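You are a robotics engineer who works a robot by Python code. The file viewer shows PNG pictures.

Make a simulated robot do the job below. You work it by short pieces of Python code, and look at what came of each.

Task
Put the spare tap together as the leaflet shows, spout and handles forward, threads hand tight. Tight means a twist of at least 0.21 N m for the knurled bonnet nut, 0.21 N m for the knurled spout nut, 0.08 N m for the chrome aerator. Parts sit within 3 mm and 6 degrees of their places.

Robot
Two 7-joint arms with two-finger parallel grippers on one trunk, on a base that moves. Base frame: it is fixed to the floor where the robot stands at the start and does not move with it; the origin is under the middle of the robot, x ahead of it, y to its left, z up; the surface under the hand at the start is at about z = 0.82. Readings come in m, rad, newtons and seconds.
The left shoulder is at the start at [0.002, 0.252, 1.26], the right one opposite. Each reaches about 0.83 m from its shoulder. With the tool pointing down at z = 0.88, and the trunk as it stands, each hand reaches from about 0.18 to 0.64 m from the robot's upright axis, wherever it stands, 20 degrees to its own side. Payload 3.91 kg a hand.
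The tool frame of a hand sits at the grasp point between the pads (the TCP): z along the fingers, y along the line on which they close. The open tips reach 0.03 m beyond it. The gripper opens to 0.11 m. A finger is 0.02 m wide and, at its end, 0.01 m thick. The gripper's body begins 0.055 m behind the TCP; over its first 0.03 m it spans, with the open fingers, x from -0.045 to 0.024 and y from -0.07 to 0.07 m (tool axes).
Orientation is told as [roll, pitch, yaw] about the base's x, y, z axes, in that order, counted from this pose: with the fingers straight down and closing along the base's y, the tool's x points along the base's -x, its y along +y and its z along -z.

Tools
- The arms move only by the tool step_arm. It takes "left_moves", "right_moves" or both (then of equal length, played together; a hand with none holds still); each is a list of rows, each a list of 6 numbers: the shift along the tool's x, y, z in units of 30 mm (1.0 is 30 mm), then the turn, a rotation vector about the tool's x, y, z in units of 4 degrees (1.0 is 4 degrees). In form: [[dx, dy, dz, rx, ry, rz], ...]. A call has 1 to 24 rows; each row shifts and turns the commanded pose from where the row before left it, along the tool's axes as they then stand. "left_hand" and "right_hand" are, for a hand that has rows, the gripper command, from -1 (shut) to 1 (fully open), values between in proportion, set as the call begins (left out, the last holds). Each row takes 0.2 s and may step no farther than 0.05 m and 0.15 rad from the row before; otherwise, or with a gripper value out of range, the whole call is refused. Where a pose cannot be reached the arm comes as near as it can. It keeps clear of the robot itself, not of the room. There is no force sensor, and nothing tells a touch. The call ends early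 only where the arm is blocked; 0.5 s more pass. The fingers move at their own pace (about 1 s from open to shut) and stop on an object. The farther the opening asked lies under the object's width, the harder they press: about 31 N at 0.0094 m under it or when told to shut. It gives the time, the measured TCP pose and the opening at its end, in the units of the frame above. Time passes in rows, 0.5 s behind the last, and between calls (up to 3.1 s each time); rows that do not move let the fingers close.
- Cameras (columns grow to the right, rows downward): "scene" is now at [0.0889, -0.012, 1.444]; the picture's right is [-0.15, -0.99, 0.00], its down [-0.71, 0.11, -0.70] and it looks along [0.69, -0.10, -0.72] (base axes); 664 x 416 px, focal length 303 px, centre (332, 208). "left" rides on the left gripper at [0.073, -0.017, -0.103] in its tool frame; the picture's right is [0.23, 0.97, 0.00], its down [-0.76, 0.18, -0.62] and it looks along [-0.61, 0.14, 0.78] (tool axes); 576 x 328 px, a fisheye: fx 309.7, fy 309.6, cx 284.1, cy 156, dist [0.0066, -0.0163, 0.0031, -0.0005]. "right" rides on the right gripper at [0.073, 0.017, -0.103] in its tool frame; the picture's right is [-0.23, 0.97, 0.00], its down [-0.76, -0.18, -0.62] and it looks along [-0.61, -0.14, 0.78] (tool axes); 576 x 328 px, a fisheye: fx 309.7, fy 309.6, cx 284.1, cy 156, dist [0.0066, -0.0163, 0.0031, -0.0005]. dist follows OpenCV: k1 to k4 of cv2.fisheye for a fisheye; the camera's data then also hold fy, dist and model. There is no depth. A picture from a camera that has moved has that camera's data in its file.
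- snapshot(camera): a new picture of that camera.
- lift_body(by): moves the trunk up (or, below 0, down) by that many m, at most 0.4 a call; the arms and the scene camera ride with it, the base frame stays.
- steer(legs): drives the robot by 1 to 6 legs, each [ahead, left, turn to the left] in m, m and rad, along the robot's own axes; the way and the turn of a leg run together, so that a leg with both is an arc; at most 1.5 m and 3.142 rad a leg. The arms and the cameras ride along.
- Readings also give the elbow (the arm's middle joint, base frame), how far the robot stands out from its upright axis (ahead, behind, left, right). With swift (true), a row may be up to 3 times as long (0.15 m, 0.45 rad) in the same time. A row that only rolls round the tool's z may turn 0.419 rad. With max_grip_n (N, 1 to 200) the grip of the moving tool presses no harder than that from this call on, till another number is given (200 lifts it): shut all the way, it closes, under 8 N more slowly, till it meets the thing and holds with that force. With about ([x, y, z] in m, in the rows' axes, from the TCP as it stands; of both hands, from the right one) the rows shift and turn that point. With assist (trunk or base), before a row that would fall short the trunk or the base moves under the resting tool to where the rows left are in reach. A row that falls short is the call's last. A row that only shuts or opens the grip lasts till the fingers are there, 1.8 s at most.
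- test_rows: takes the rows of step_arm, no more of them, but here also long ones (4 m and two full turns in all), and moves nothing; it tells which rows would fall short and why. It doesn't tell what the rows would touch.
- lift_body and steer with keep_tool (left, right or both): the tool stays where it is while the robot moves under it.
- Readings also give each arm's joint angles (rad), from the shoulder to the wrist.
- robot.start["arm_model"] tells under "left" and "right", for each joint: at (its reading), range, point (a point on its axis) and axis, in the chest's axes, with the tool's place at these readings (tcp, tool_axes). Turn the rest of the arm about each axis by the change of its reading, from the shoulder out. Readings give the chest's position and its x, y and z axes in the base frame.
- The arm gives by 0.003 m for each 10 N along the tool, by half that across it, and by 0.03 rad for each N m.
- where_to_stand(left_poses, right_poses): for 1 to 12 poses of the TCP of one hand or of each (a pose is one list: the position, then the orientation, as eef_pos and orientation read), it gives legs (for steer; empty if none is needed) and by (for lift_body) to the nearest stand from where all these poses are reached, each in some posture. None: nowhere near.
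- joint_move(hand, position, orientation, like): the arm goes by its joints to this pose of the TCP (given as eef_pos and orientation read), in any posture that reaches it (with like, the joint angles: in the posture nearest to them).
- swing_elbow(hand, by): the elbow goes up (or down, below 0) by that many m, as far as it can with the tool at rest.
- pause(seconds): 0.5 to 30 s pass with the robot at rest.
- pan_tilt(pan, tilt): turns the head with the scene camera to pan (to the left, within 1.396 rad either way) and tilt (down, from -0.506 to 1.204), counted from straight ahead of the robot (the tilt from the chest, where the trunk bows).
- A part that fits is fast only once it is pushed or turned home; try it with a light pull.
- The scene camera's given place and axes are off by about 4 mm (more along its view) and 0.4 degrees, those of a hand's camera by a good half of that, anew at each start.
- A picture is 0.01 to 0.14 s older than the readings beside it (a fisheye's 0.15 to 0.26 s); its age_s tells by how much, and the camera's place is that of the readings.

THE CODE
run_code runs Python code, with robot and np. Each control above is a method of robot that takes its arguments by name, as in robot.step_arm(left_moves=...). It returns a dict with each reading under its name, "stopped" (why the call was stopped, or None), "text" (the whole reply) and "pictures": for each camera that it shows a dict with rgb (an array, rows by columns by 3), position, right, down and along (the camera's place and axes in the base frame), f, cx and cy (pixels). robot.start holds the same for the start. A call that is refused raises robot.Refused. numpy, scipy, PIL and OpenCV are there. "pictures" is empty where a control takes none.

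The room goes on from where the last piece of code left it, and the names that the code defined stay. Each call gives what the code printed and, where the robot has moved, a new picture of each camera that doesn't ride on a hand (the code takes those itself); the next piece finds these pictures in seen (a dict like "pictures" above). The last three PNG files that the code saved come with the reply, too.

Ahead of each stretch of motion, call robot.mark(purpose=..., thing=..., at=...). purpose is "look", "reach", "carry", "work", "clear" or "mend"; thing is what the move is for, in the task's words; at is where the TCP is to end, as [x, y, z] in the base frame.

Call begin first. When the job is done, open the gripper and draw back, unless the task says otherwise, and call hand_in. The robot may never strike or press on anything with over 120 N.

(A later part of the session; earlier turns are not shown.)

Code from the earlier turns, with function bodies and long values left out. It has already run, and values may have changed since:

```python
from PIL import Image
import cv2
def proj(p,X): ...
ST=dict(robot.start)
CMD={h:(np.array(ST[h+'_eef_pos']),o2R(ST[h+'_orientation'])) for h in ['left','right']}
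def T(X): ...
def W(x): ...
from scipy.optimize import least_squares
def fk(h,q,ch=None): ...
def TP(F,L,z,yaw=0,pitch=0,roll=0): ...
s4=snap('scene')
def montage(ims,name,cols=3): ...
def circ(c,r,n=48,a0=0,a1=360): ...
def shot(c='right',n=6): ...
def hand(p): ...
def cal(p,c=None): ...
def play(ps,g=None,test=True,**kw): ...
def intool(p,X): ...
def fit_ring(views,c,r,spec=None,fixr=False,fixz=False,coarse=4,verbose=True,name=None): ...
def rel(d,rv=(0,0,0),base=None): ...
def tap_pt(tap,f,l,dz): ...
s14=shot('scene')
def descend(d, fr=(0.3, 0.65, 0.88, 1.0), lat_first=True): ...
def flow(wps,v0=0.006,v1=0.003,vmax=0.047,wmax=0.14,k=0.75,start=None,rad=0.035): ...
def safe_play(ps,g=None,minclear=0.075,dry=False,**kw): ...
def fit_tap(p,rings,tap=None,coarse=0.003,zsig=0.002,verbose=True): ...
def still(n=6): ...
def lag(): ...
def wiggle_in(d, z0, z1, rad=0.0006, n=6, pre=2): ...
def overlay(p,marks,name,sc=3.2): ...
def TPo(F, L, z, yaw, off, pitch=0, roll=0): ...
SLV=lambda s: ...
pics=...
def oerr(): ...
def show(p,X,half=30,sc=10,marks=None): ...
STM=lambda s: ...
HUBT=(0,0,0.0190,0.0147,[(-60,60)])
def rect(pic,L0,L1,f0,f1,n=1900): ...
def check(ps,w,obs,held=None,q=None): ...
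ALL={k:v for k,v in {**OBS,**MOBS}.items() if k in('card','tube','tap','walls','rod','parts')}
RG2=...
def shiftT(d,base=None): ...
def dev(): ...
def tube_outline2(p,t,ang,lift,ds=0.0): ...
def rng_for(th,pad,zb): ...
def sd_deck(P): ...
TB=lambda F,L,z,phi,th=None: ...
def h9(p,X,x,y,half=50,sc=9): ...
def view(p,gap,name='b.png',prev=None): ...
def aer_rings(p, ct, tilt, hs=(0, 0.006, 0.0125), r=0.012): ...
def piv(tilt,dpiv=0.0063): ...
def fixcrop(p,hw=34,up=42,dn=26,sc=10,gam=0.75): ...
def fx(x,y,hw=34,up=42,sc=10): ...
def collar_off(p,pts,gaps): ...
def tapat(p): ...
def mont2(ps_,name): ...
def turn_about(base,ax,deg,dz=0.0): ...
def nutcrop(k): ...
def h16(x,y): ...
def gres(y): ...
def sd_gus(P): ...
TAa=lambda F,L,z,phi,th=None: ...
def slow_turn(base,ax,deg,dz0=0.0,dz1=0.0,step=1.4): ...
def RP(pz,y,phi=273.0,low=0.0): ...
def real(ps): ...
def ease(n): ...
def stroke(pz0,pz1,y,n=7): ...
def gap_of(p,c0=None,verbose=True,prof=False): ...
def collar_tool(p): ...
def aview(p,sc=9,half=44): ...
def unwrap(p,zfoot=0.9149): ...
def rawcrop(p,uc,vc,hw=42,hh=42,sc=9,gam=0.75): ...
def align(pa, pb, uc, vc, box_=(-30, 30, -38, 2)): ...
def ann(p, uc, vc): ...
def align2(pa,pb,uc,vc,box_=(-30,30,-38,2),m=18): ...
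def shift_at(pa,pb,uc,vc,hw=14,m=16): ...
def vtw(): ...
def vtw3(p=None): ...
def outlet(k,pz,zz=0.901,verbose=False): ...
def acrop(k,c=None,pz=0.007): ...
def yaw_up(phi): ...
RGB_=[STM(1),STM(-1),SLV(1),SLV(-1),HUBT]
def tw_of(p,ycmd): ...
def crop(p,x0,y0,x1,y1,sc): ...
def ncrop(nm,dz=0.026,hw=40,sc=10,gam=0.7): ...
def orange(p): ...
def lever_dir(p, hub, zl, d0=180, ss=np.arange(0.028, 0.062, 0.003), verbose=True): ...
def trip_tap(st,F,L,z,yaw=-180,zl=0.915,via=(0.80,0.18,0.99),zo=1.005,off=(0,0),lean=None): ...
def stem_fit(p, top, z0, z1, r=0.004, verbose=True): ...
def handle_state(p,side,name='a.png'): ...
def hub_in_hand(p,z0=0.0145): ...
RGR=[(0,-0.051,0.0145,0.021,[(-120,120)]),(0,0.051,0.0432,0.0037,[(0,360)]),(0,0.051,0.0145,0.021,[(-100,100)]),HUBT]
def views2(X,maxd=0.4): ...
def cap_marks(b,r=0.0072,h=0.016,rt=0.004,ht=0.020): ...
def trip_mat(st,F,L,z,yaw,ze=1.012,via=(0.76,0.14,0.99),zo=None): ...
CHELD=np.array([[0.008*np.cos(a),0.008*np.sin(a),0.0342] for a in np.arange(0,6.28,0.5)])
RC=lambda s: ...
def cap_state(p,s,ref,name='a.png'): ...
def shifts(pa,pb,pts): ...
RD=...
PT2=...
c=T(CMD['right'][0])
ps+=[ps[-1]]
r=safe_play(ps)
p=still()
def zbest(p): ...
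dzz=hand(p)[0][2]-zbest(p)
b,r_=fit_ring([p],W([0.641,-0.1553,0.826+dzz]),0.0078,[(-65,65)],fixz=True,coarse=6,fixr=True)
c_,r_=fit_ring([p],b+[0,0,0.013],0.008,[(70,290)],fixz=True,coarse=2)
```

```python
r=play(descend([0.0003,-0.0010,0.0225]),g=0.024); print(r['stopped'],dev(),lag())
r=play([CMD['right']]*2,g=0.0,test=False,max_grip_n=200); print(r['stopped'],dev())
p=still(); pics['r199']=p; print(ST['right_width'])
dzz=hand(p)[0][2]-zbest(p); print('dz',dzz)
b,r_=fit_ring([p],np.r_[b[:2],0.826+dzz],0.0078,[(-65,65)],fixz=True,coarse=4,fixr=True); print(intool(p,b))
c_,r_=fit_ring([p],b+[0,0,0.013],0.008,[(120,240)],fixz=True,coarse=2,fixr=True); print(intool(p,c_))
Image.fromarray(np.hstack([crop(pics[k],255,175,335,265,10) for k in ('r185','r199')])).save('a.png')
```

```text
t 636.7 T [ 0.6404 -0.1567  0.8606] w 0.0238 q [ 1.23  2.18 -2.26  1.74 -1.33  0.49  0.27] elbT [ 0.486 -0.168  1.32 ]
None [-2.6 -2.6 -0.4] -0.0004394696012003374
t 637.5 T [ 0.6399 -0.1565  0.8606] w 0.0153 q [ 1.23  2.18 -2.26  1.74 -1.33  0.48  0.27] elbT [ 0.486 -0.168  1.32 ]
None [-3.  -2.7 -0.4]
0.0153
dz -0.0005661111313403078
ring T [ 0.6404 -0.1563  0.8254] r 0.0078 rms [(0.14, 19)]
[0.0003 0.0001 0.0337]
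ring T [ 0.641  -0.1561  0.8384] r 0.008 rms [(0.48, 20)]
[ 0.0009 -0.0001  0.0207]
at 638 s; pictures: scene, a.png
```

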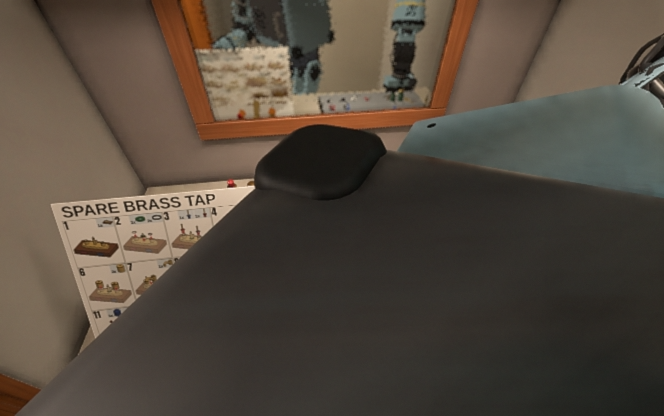

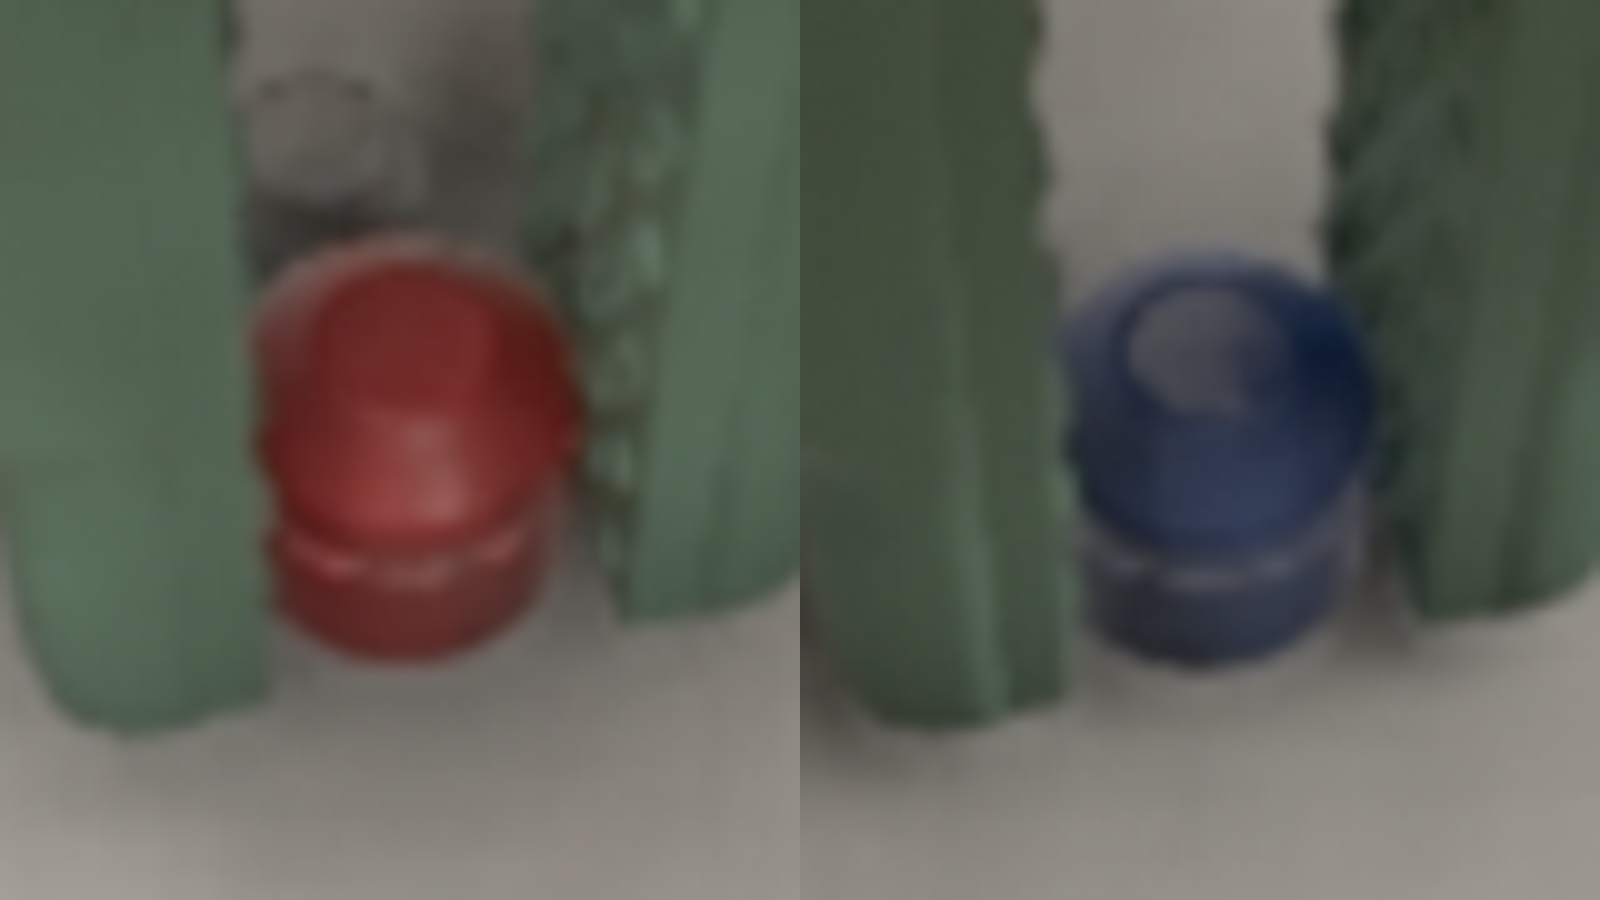

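```python
hc=np.array([0.0002,0.0,0.0338])
c=T(CMD['right'][0])
ps=flow([TP(c[0],c[1],0.925,-180),TP(0.775,0.13,0.995,-180),TPo(0.8180,0.3374,1.012,-180,hc),TPo(0.8180,0.3374,0.9805,-180,hc)]); ps+=[ps[-1]]
out=check(ps,0.016,ALL,CHELD); print(np.round([T(x[0]) for x in ps[:4]],4))
robot.mark(purpose='carry',thing='blue cap',at=[float(x) for x in W([0.8177,0.3368,0.964])])
r=safe_play(ps); print(r['stopped'],dev(),oerr())
p=still(); pics['r200']=p
RE=[(0,-0.051,0.0145,0.021,[(-100,100)]),(0,0.051,0.0145,0.021,[(-100,100)]),(0,-0.051,0.0352,0.0117,[(-100,100)]),(0,0.051,0.0352,0.0117,[(-70,70)]),HUBT]
dzz=hand(p)[0][2]-zbest(p); print('dz',dzz)
t1=fit_tap(p,RE,dict(c=W([0.8178,0.3876,0.8948+dzz]),yaw=0.0),coarse=0.003,zsig=0.00005)
S=tap_pt(t1,0,-0.051,0.0435); print(intool(p,S))
c_,r_=fit_ring([p],tap_pt(t1,0,-0.051,0.0352),0.0117,[(-110,110)],fixz=True,fixr=True,coarse=1.5); print(intool(p,c_+[0,0,0.0083]))
t_,Rr=hand(p)
montage([show(p,S-[0,0,0.002],40,11,[(circ(S-[0,0,0.0083],0.004,24),(255,0,0)),(circ(S-[0,0,0.0083],0.0117,48),(255,0,0)),(circ(t_+Rr@hc,0.0078,36),(0,255,255))])],'b.png')
```

```text
end q [ 1.14  1.18 -1.07  1.42 -1.77  1.52  1.16] elb [0.667 0.069 1.193] min clear 0.146 at row 16 max j2 2.28 min margin [1.75 0.29 0.34 0.55 1.09 0.45 1.84] err 0.0
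{'card': (0.0884, 10), 'tube': (0.0503, 16), 'tap': (0.0086, 16), 'walls': (0.0378, 15), 'rod': (0.0594, 0), 'parts': (-0.0022, 0)}
arm: card 0.082 lowest 1.042 wall 0.162 max dq [0.07 0.14 0.14 0.11 0.06 0.11 0.14]
[[ 0.6428 -0.154   0.8682]
 [ 0.6429 -0.1538  0.8844]
 [ 0.6493 -0.14    0.918 ]
 [ 0.6672 -0.1016  0.9363]]
end q [ 1.14  1.18 -1.07  1.42 -1.77  1.52  1.16] elb [0.667 0.069 1.193] min clear 0.146 at row 16 max j2 2.28 min margin [1.75 0.29 0.34 0.55 1.09 0.45 1.84] err 0.0
rows 18
t 642.0 T [0.8147 0.3375 0.98  ] w 0.0153 q [ 1.15  1.18 -1.1   1.43 -1.76  1.51  1.17] elbT [0.667 0.066 1.195]
None [-2.7 -0.3 -0.5] (array([0.001, 0.   , 0.002]), array([ 0.0005, -0.0004,  0.0026]), array([-0.0031,  0.0001, -0.0005]), array([-0.0024, -0.0008, -0.0006]))
dz 0.0003340822251383102
tap T [0.8173 0.3868 0.8951] yaw -0.07 rms [(0.51, 32), (0.31, 16), (0.73, 26), (0.47, 15), (0.67, 16)]
[0.0009 0.0015 0.0408]
ring T [0.8172 0.3362 0.9303] r 0.0117 rms [(0.52, 25)]
[0.0008 0.0011 0.0408]
at 643 s; pictures: scene, b.png
```

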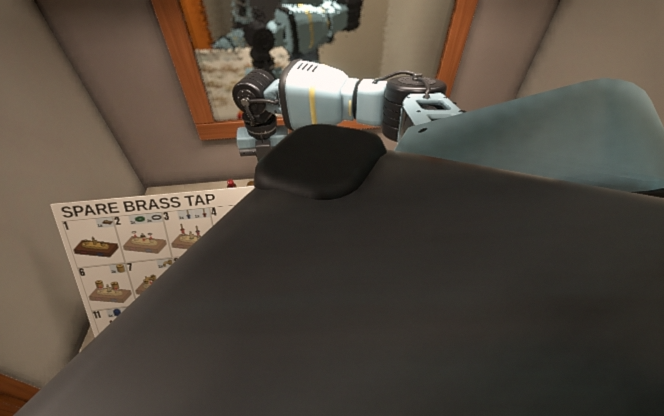

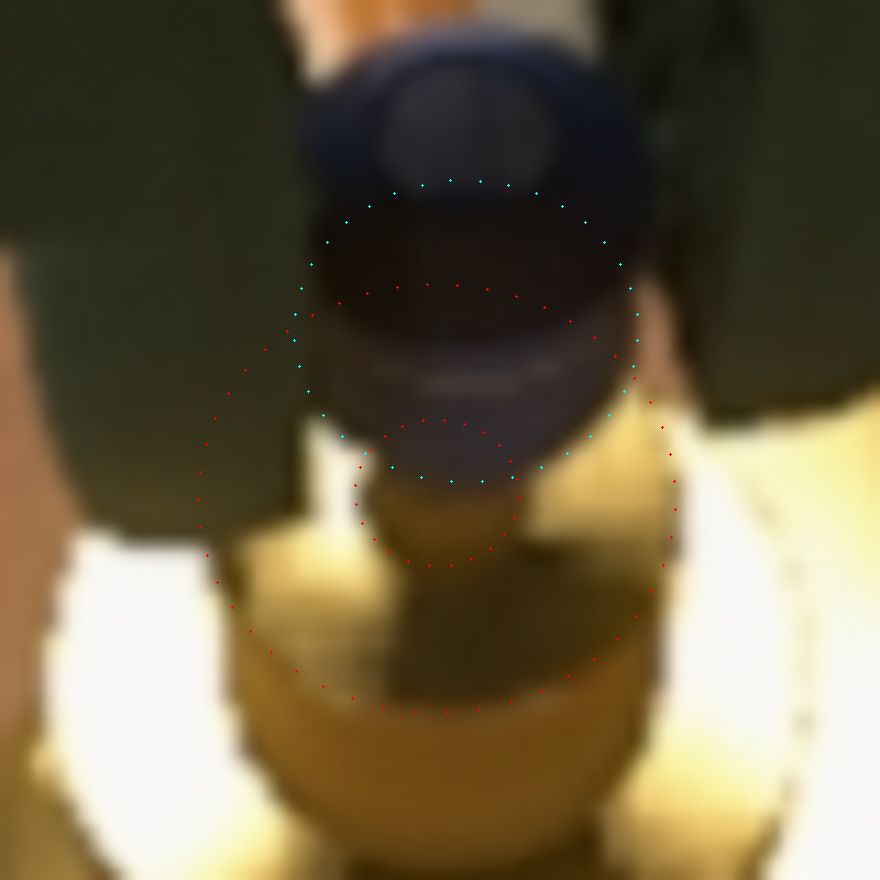

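```python
l0=lag()
r=play(wiggle_in([0.0010,0.0011],0.0056,0.0108,rad=0.0005,n=6,pre=2)); print(r['stopped'],dev(),lag(),oerr())
p=shot(); pics['r201']=p
def cap_state2(p,ref):
    dzz=hand(p)[0][2]-zbest(p)
    t1=fit_tap(p,RE,dict(c=W([0.8178,0.3876,0.8948+dzz]),yaw=0.0),coarse=0.003,zsig=0.00005); S=intool(p,tap_pt(t1,0,-0.051,0.0435)); print('stem top in tool',S,'lag',round(lag(),4))
    Image.fromarray(np.hstack([crop(x,250,180,340,290,9) for x in (ref,p)])).save('a.png'); return S
S=cap_state2(p,pics['r200'])
if lag()<0.0012 and S[2]<0.0318:
    robot.mark(purpose='work',thing='blue cap',at=[float(x) for x in rel([0,0,0.0055])[0]])
    r=play([rel([0,0,z]) for z in (0.002,0.0055,0.009,0.012,0.0137)]); print(r['stopped'],dev(),lag(),oerr())
    p=still(); pics['r202']=p; S=cap_state2(p,pics['r201'])
```

```text
t 644.2 T [0.8174 0.3348 0.9689] w 0.0153 q [ 1.13  1.18 -1.1   1.41 -1.76  1.49  1.16] elbT [0.666 0.068 1.19 ]
None [-1.4 -0.7 -0.2] -0.0002401412075527798 (array([ 0.001, -0.002,  0.002]), array([0.0009, 0.    , 0.0016]), array([-0.0014, -0.0015, -0.0008]), array([-0.0014,  0.0002,  0.0003]))
tap T [0.8183 0.3875 0.8952] yaw -0.07 rms [(0.31, 29), (0.61, 24), (0.49, 19), (0.88, 10), (0.51, 14)]
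stem top in tool [-0.0001  0.0007  0.0303] lag -0.0002
t 645.4 T [0.8161 0.3358 0.9639] w 0.0153 q [ 1.12  1.17 -1.1   1.4  -1.77  1.47  1.15] elbT [0.665 0.069 1.191]
None [-2.1 -0.2  7.9] 0.007897552686131903 (array([0.005, 0.   , 0.002]), array([0.0034, 0.0003, 0.0036]), array([-0.0027, -0.0005,  0.0079]), array([-0.0016,  0.0001,  0.0079]))
tap T [0.8187 0.3872 0.8949] yaw 0.02 rms [(0.66, 19), (0.65, 13), (0.49, 22), (0.56, 19), (0.52, 21)]
stem top in tool [0.0004 0.0003 0.0243] lag 0.0077
at 646 s; pictures: scene, a.png
```

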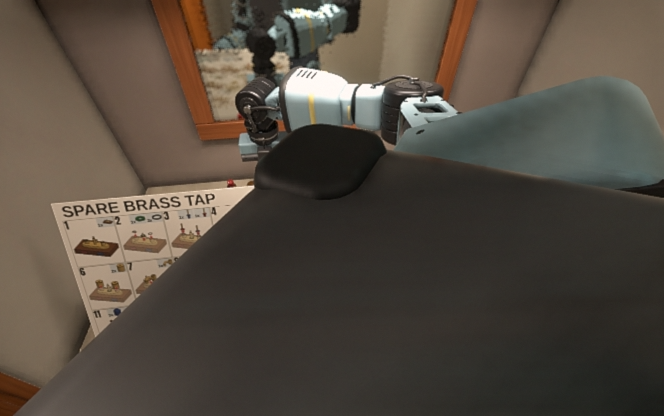

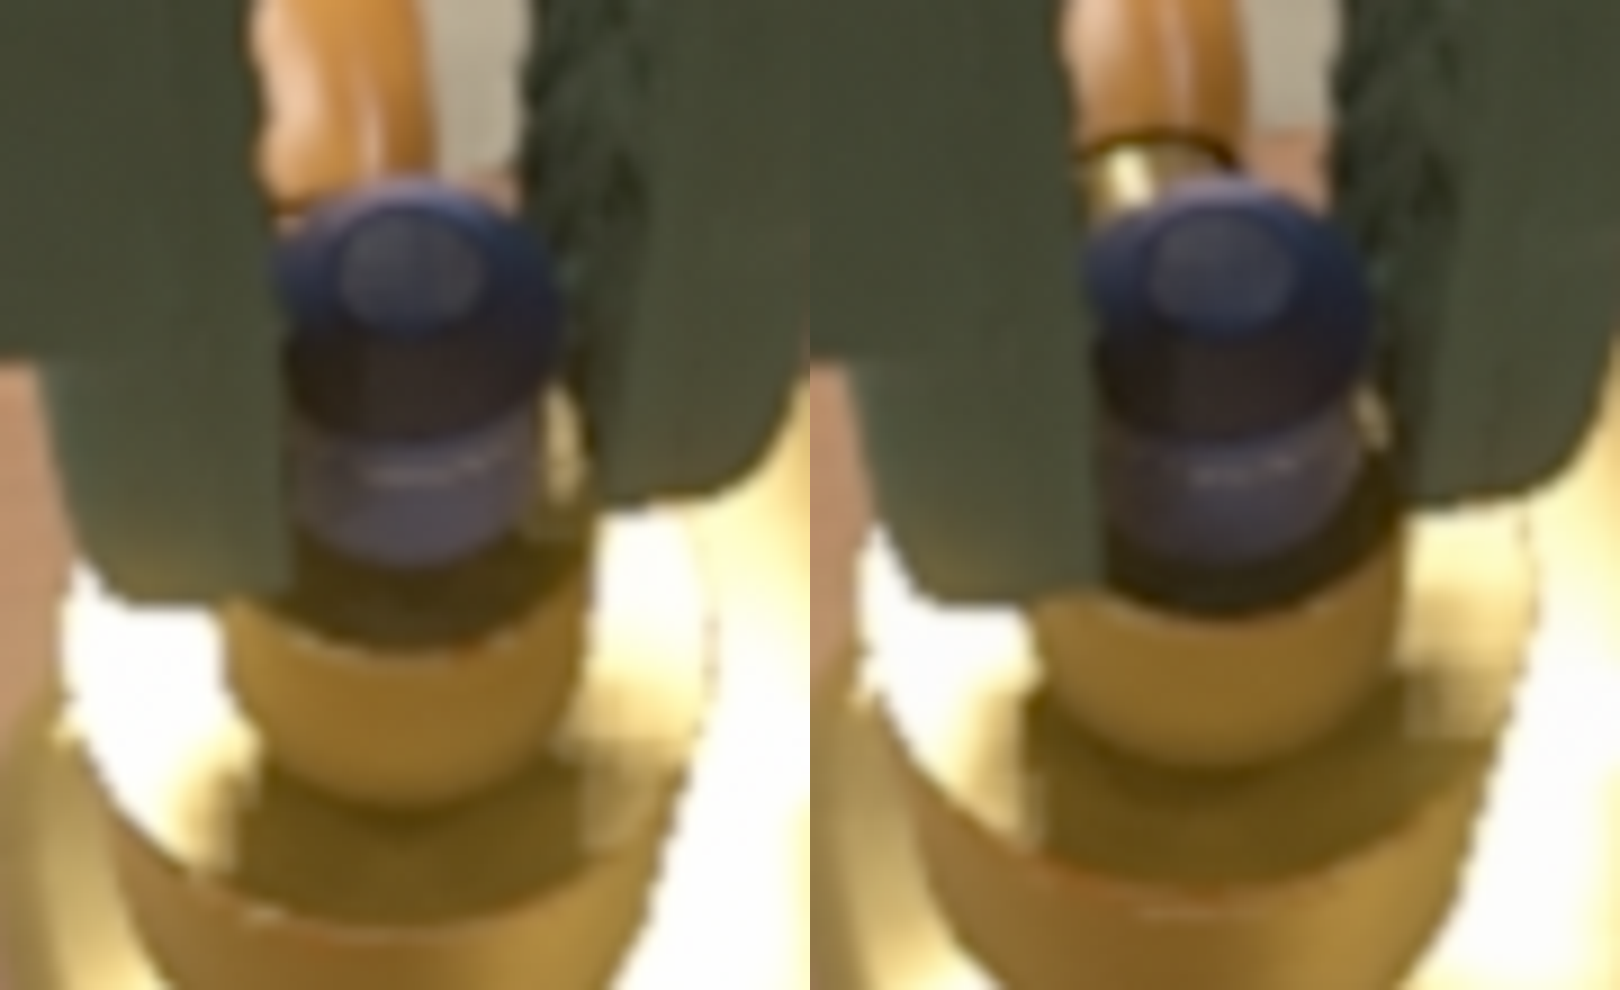

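```python
r=play([rel([0,0,z]) for z in (-0.003,-0.007,-0.009,-0.010)]); print(r['stopped'],dev(),lag(),oerr())
p=still(); pics['r203']=p; S=cap_state2(p,pics['r202'])
shifts(pics['r202'],p,dict(nut=(385,205),redcap=(470,160),hubfoot=(295,266),lever=(285,192),cap=(296,212)))
```

```text
t 646.9 T [0.816  0.3359 0.964 ] w 0.0153 q [ 1.12  1.18 -1.1   1.41 -1.76  1.48  1.15] elbT [0.668 0.072 1.189]
None [-1.8 -0.2 -2.8] -0.002764887478330702 (array([ 0.003, -0.002,  0.001]), array([-0.0004, -0.0033,  0.0036]), array([-0.0028, -0.0004, -0.002 ]), array([-0.0008,  0.0001, -0.0035]))
tap T [0.8177 0.3864 0.8955] yaw 0.04 rms [(0.66, 18), (0.65, 17), (0.47, 20), (0.47, 11), (0.47, 21)]
stem top in tool [0.0005 0.0004 0.0245] lag -0.0025
   nut [-0.28 -0.44]   redcap [-0.82 -0.54]   hubfoot [-0.28 -0.33]   lever [-0.23 -0.54]   cap [0.04 0.03]
at 647 s; pictures: scene, a.png
```

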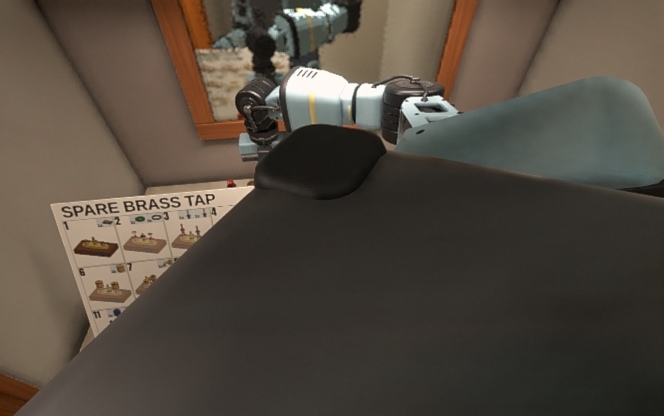

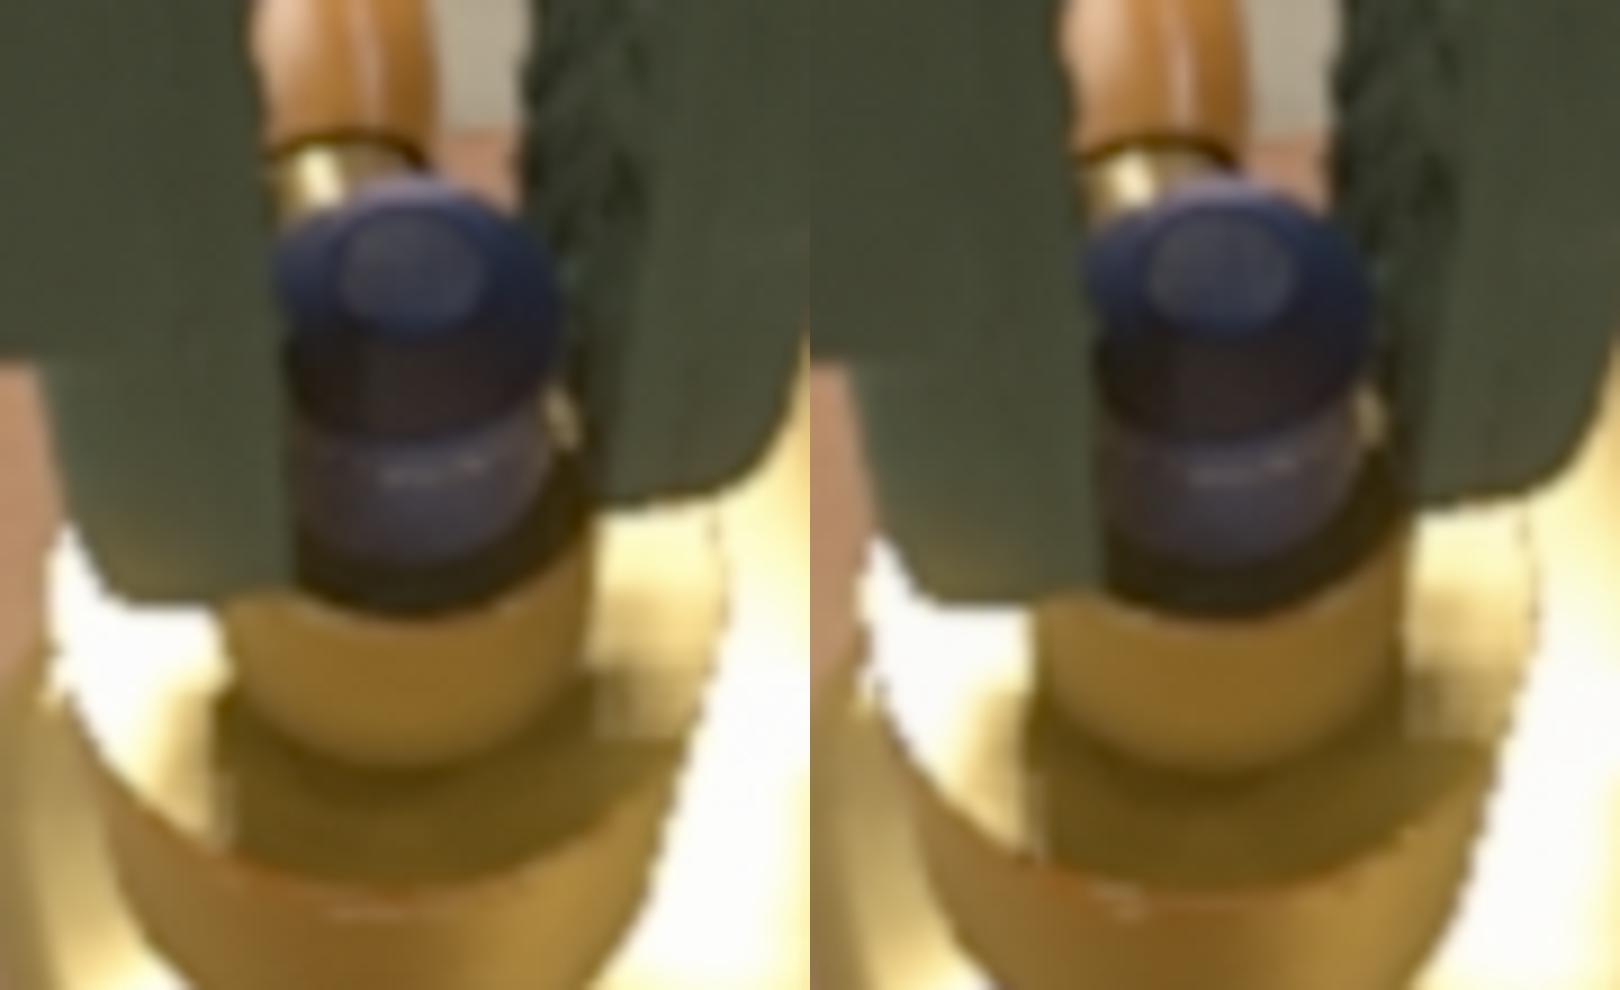

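```python
GV={}
for k,RGx in (('r193',RD),('r179',RGR),('r200',RE),('r166',RGB_),('r165',[STM(1),SLV(1),HUBT]),('r164',RGB_),('r163',RG2),('r159',RG2)):
    p=pics[k]
    GV[k]=fit_tap(p,RGx,dict(c=W([0.8178,0.3876,0.8948]),yaw=0.0),coarse=0.003,zsig=0.0005,verbose=False)
ims=[]
for k,t in GV.items():
    G=tap_pt(t,0.026,0,-0.003); a=np.ascontiguousarray(show(pics[k],G-[0,0,0.003],24,9,[(circ(G,0.0052,30),(0,255,255)),(circ(G,0.0028,20),(0,255,0))])); cv2.putText(a,k,(5,25),0,0.8,(255,255,0),2); ims.append(a)
montage(ims,'a.png',4)
XR=W([0.712,-0.2484,0.88]); v=views2(XR); print(v[:12])
ims=[]
for k in ['r81','r80','r76','r75','r71','r70']:
    mk=[(np.array([W([0.712,-0.2484,z]) for z in np.arange(0.826,0.921,0.005)]),(255,0,0))]
    a=np.ascontiguousarray(show(pics[k],XR,75,4,mk)); cv2.putText(a,k,(5,25),0,0.8,(255,255,0),2); ims.append(a)
montage(ims,'b.png',3)
```

```text
[(0.09, 'r121', 265, 173), (0.097, 'r120', 265, 177), (0.131, 'r81', 40, 37), (0.153, 'r119', 290, 173), (0.154, 'r71', 59, 147), (0.169, 'r80', 95, 17), (0.18, 'r70', 92, 94), (0.321, 'r5', 170, 174), (0.322, 'r4', 172, 175), (0.33, 'r0', 293, 204)]
at 647 s; pictures: a.png, b.png
```

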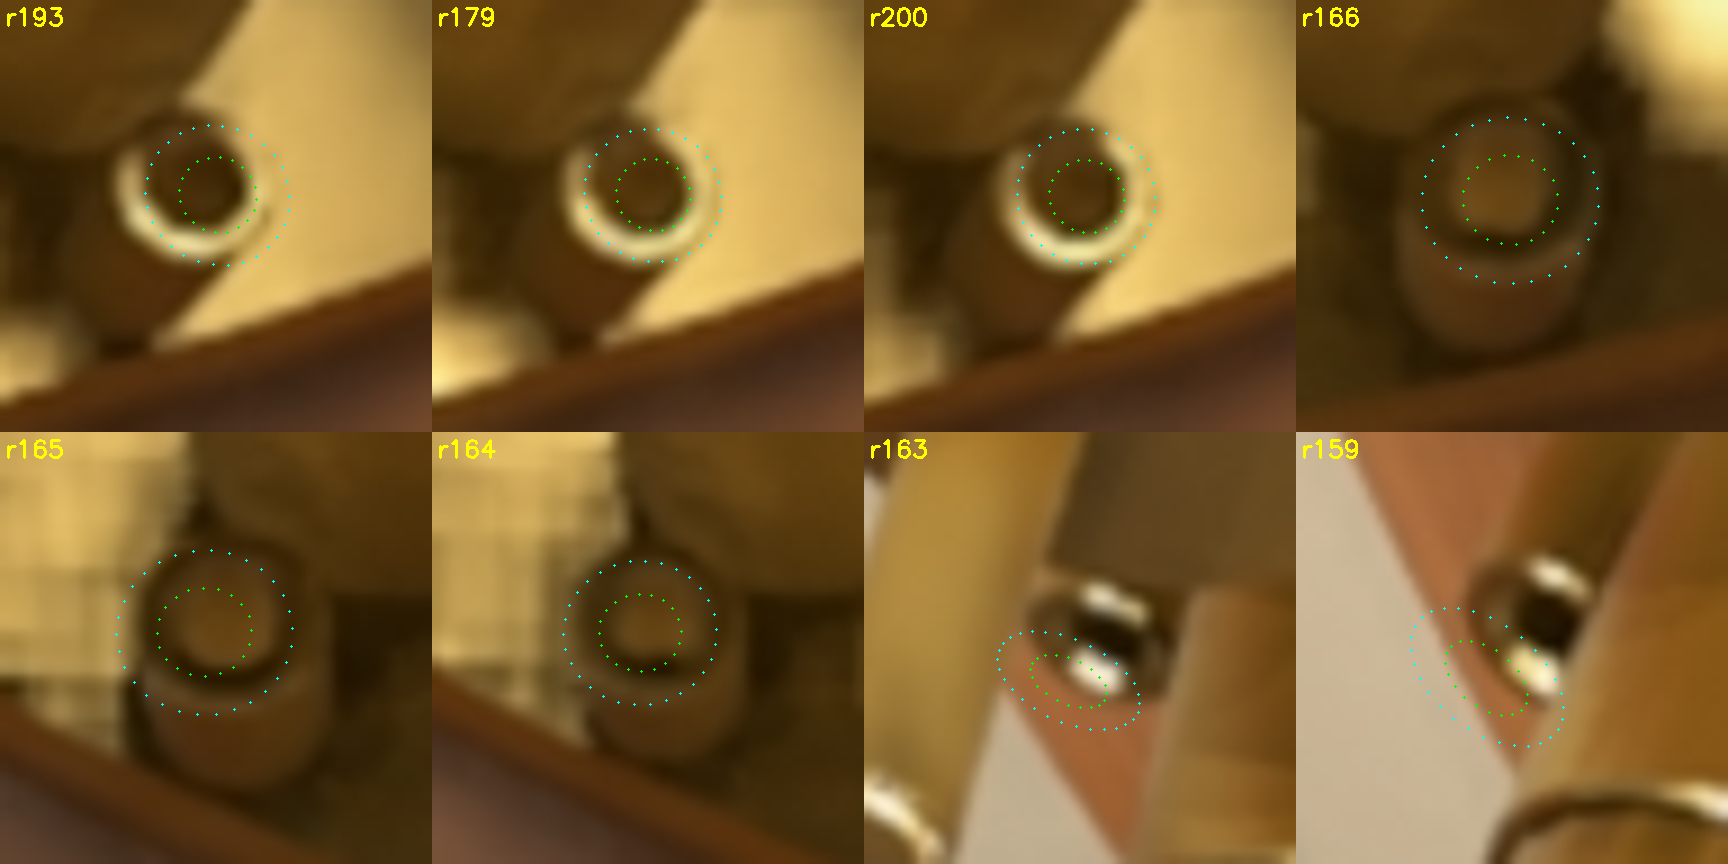

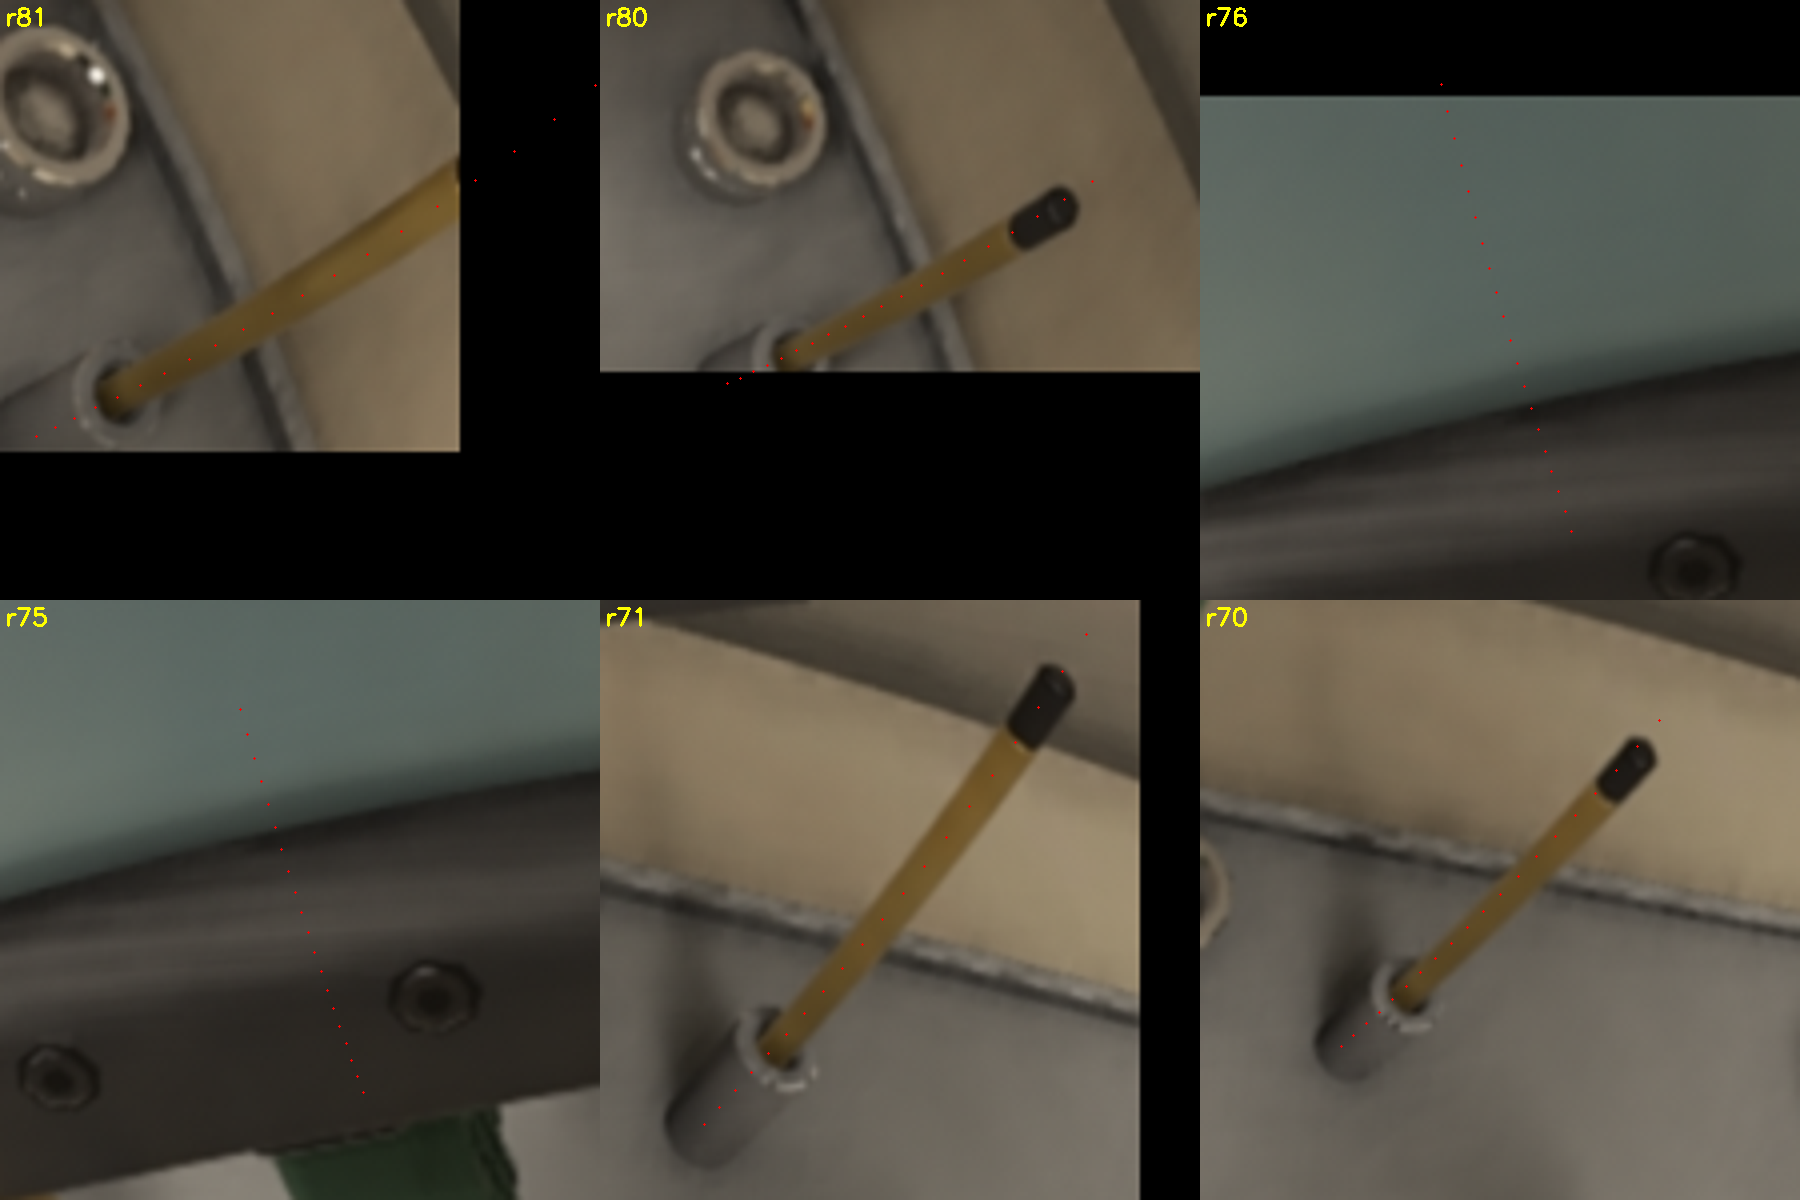

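```python
obs=dict(r193=(195,185),r179=(208,192),r200=(211,192),r166=(201,190),r165=(217,195),r164=(220,190),r163=(239,204),r159=(252,188))
UV={}
for k,(x_,y_) in obs.items():
    u0,v0=proj(cal(pics[k]),tap_pt(GV[k],0.026,0,-0.006)); UV[k]=np.array([round(u0)+24-(x_+0.5)/9-0.5,round(v0)+24-(y_+0.5)/9-0.5])
f=lambda x:np.concatenate([proj(cal(pics[k]),tap_pt(GV[k],*x))-UV[k] for k in obs])
so=least_squares(f,[0.026,0,-0.005],x_scale=0.001); print(so.x,np.round(so.fun,1))
ims=[]
for k,t in GV.items():
    G=tap_pt(t,*so.x); a=np.ascontiguousarray(show(pics[k],G-[0,0,0.003],24,9,[(circ(G,0.0058,30),(0,255,255)),(circ(G,0.003,20),(0,255,0)),(circ(G-[0,0,0.017],0.0058,30),(255,0,0))])); cv2.putText(a,k,(5,25),0,0.8,(255,255,0),2); ims.append(a)
montage(ims,'a.png',4)
cands=[]
Xc=W([0.52,0.48,0.86])
for k,v in list(globals().items())+list(pics.items()):
    if isinstance(v,dict) and 'rgb' in v and 'position' in v and 'along' in v:
        try:
            d=Xc-np.array(v['position']); u_,w_=proj(v,Xc)
            if d@np.array(v['along'])>0 and 0<u_<v['rgb'].shape[1] and 0<w_<v['rgb'].shape[0] and T(v['position'])[0]<0.5: cands.append((k,v['rgb'].shape[1],round(np.linalg.norm(d),2),int(u_),int(w_)))
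        except Exception as e: pass
print(cands)
```

```text
[ 0.0241  0.0001 -0.0072] [ 0.  -0.5  1.   0.3  1.1  0.2 -0.4 -0.  -0.8  0.  -0.5 -0.4 -0.4  0.4  1.2 -0.7]
[('l1', 576, np.float64(0.39), 299, 0), ('s1', 664, np.float64(0.87), 148, 240), ('s0', 664, np.float64(0.87), 148, 240), ('s2', 664, np.float64(0.87), 148, 240), ('s3', 664, np.float64(0.75), 278, 244), ('s4', 664, np.float64(0.75), 278, 244), ('s14', 664, np.float64(0.69), 204, 317)]
at 647 s; pictures: a.png
```

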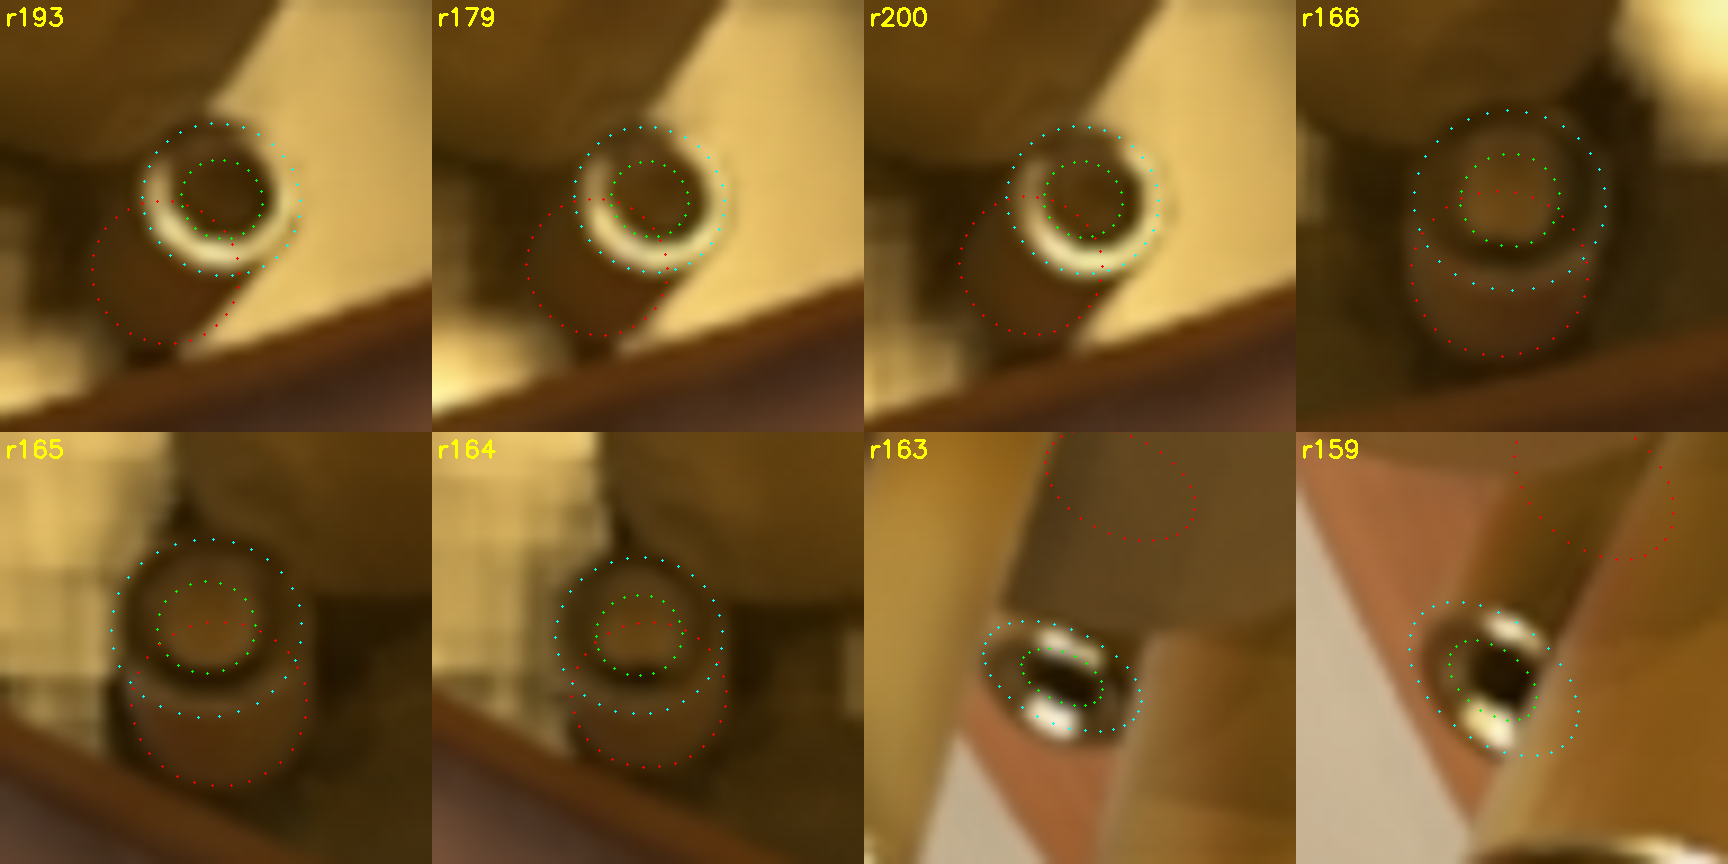

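```python
GD=so.x.copy()
Image.fromarray(np.vstack([rect(s14,0.72,0.25,-0.03,0.40,1800),rect(s4,0.72,0.25,-0.03,0.40,1800)])).save('a.png')
ims=[]
for k in ['r119','r120','r121']:
    mk=[(np.array([W([0.712,-0.2484,z]) for z in np.arange(0.826,0.921,0.005)]),(255,0,0))]
    overlay(pics[k],mk,'b.png',1.6); ims.append(np.array(Image.open('b.png')))
montage(ims,'b.png',2)
```

```text
at 647 s; pictures: a.png, b.png
```

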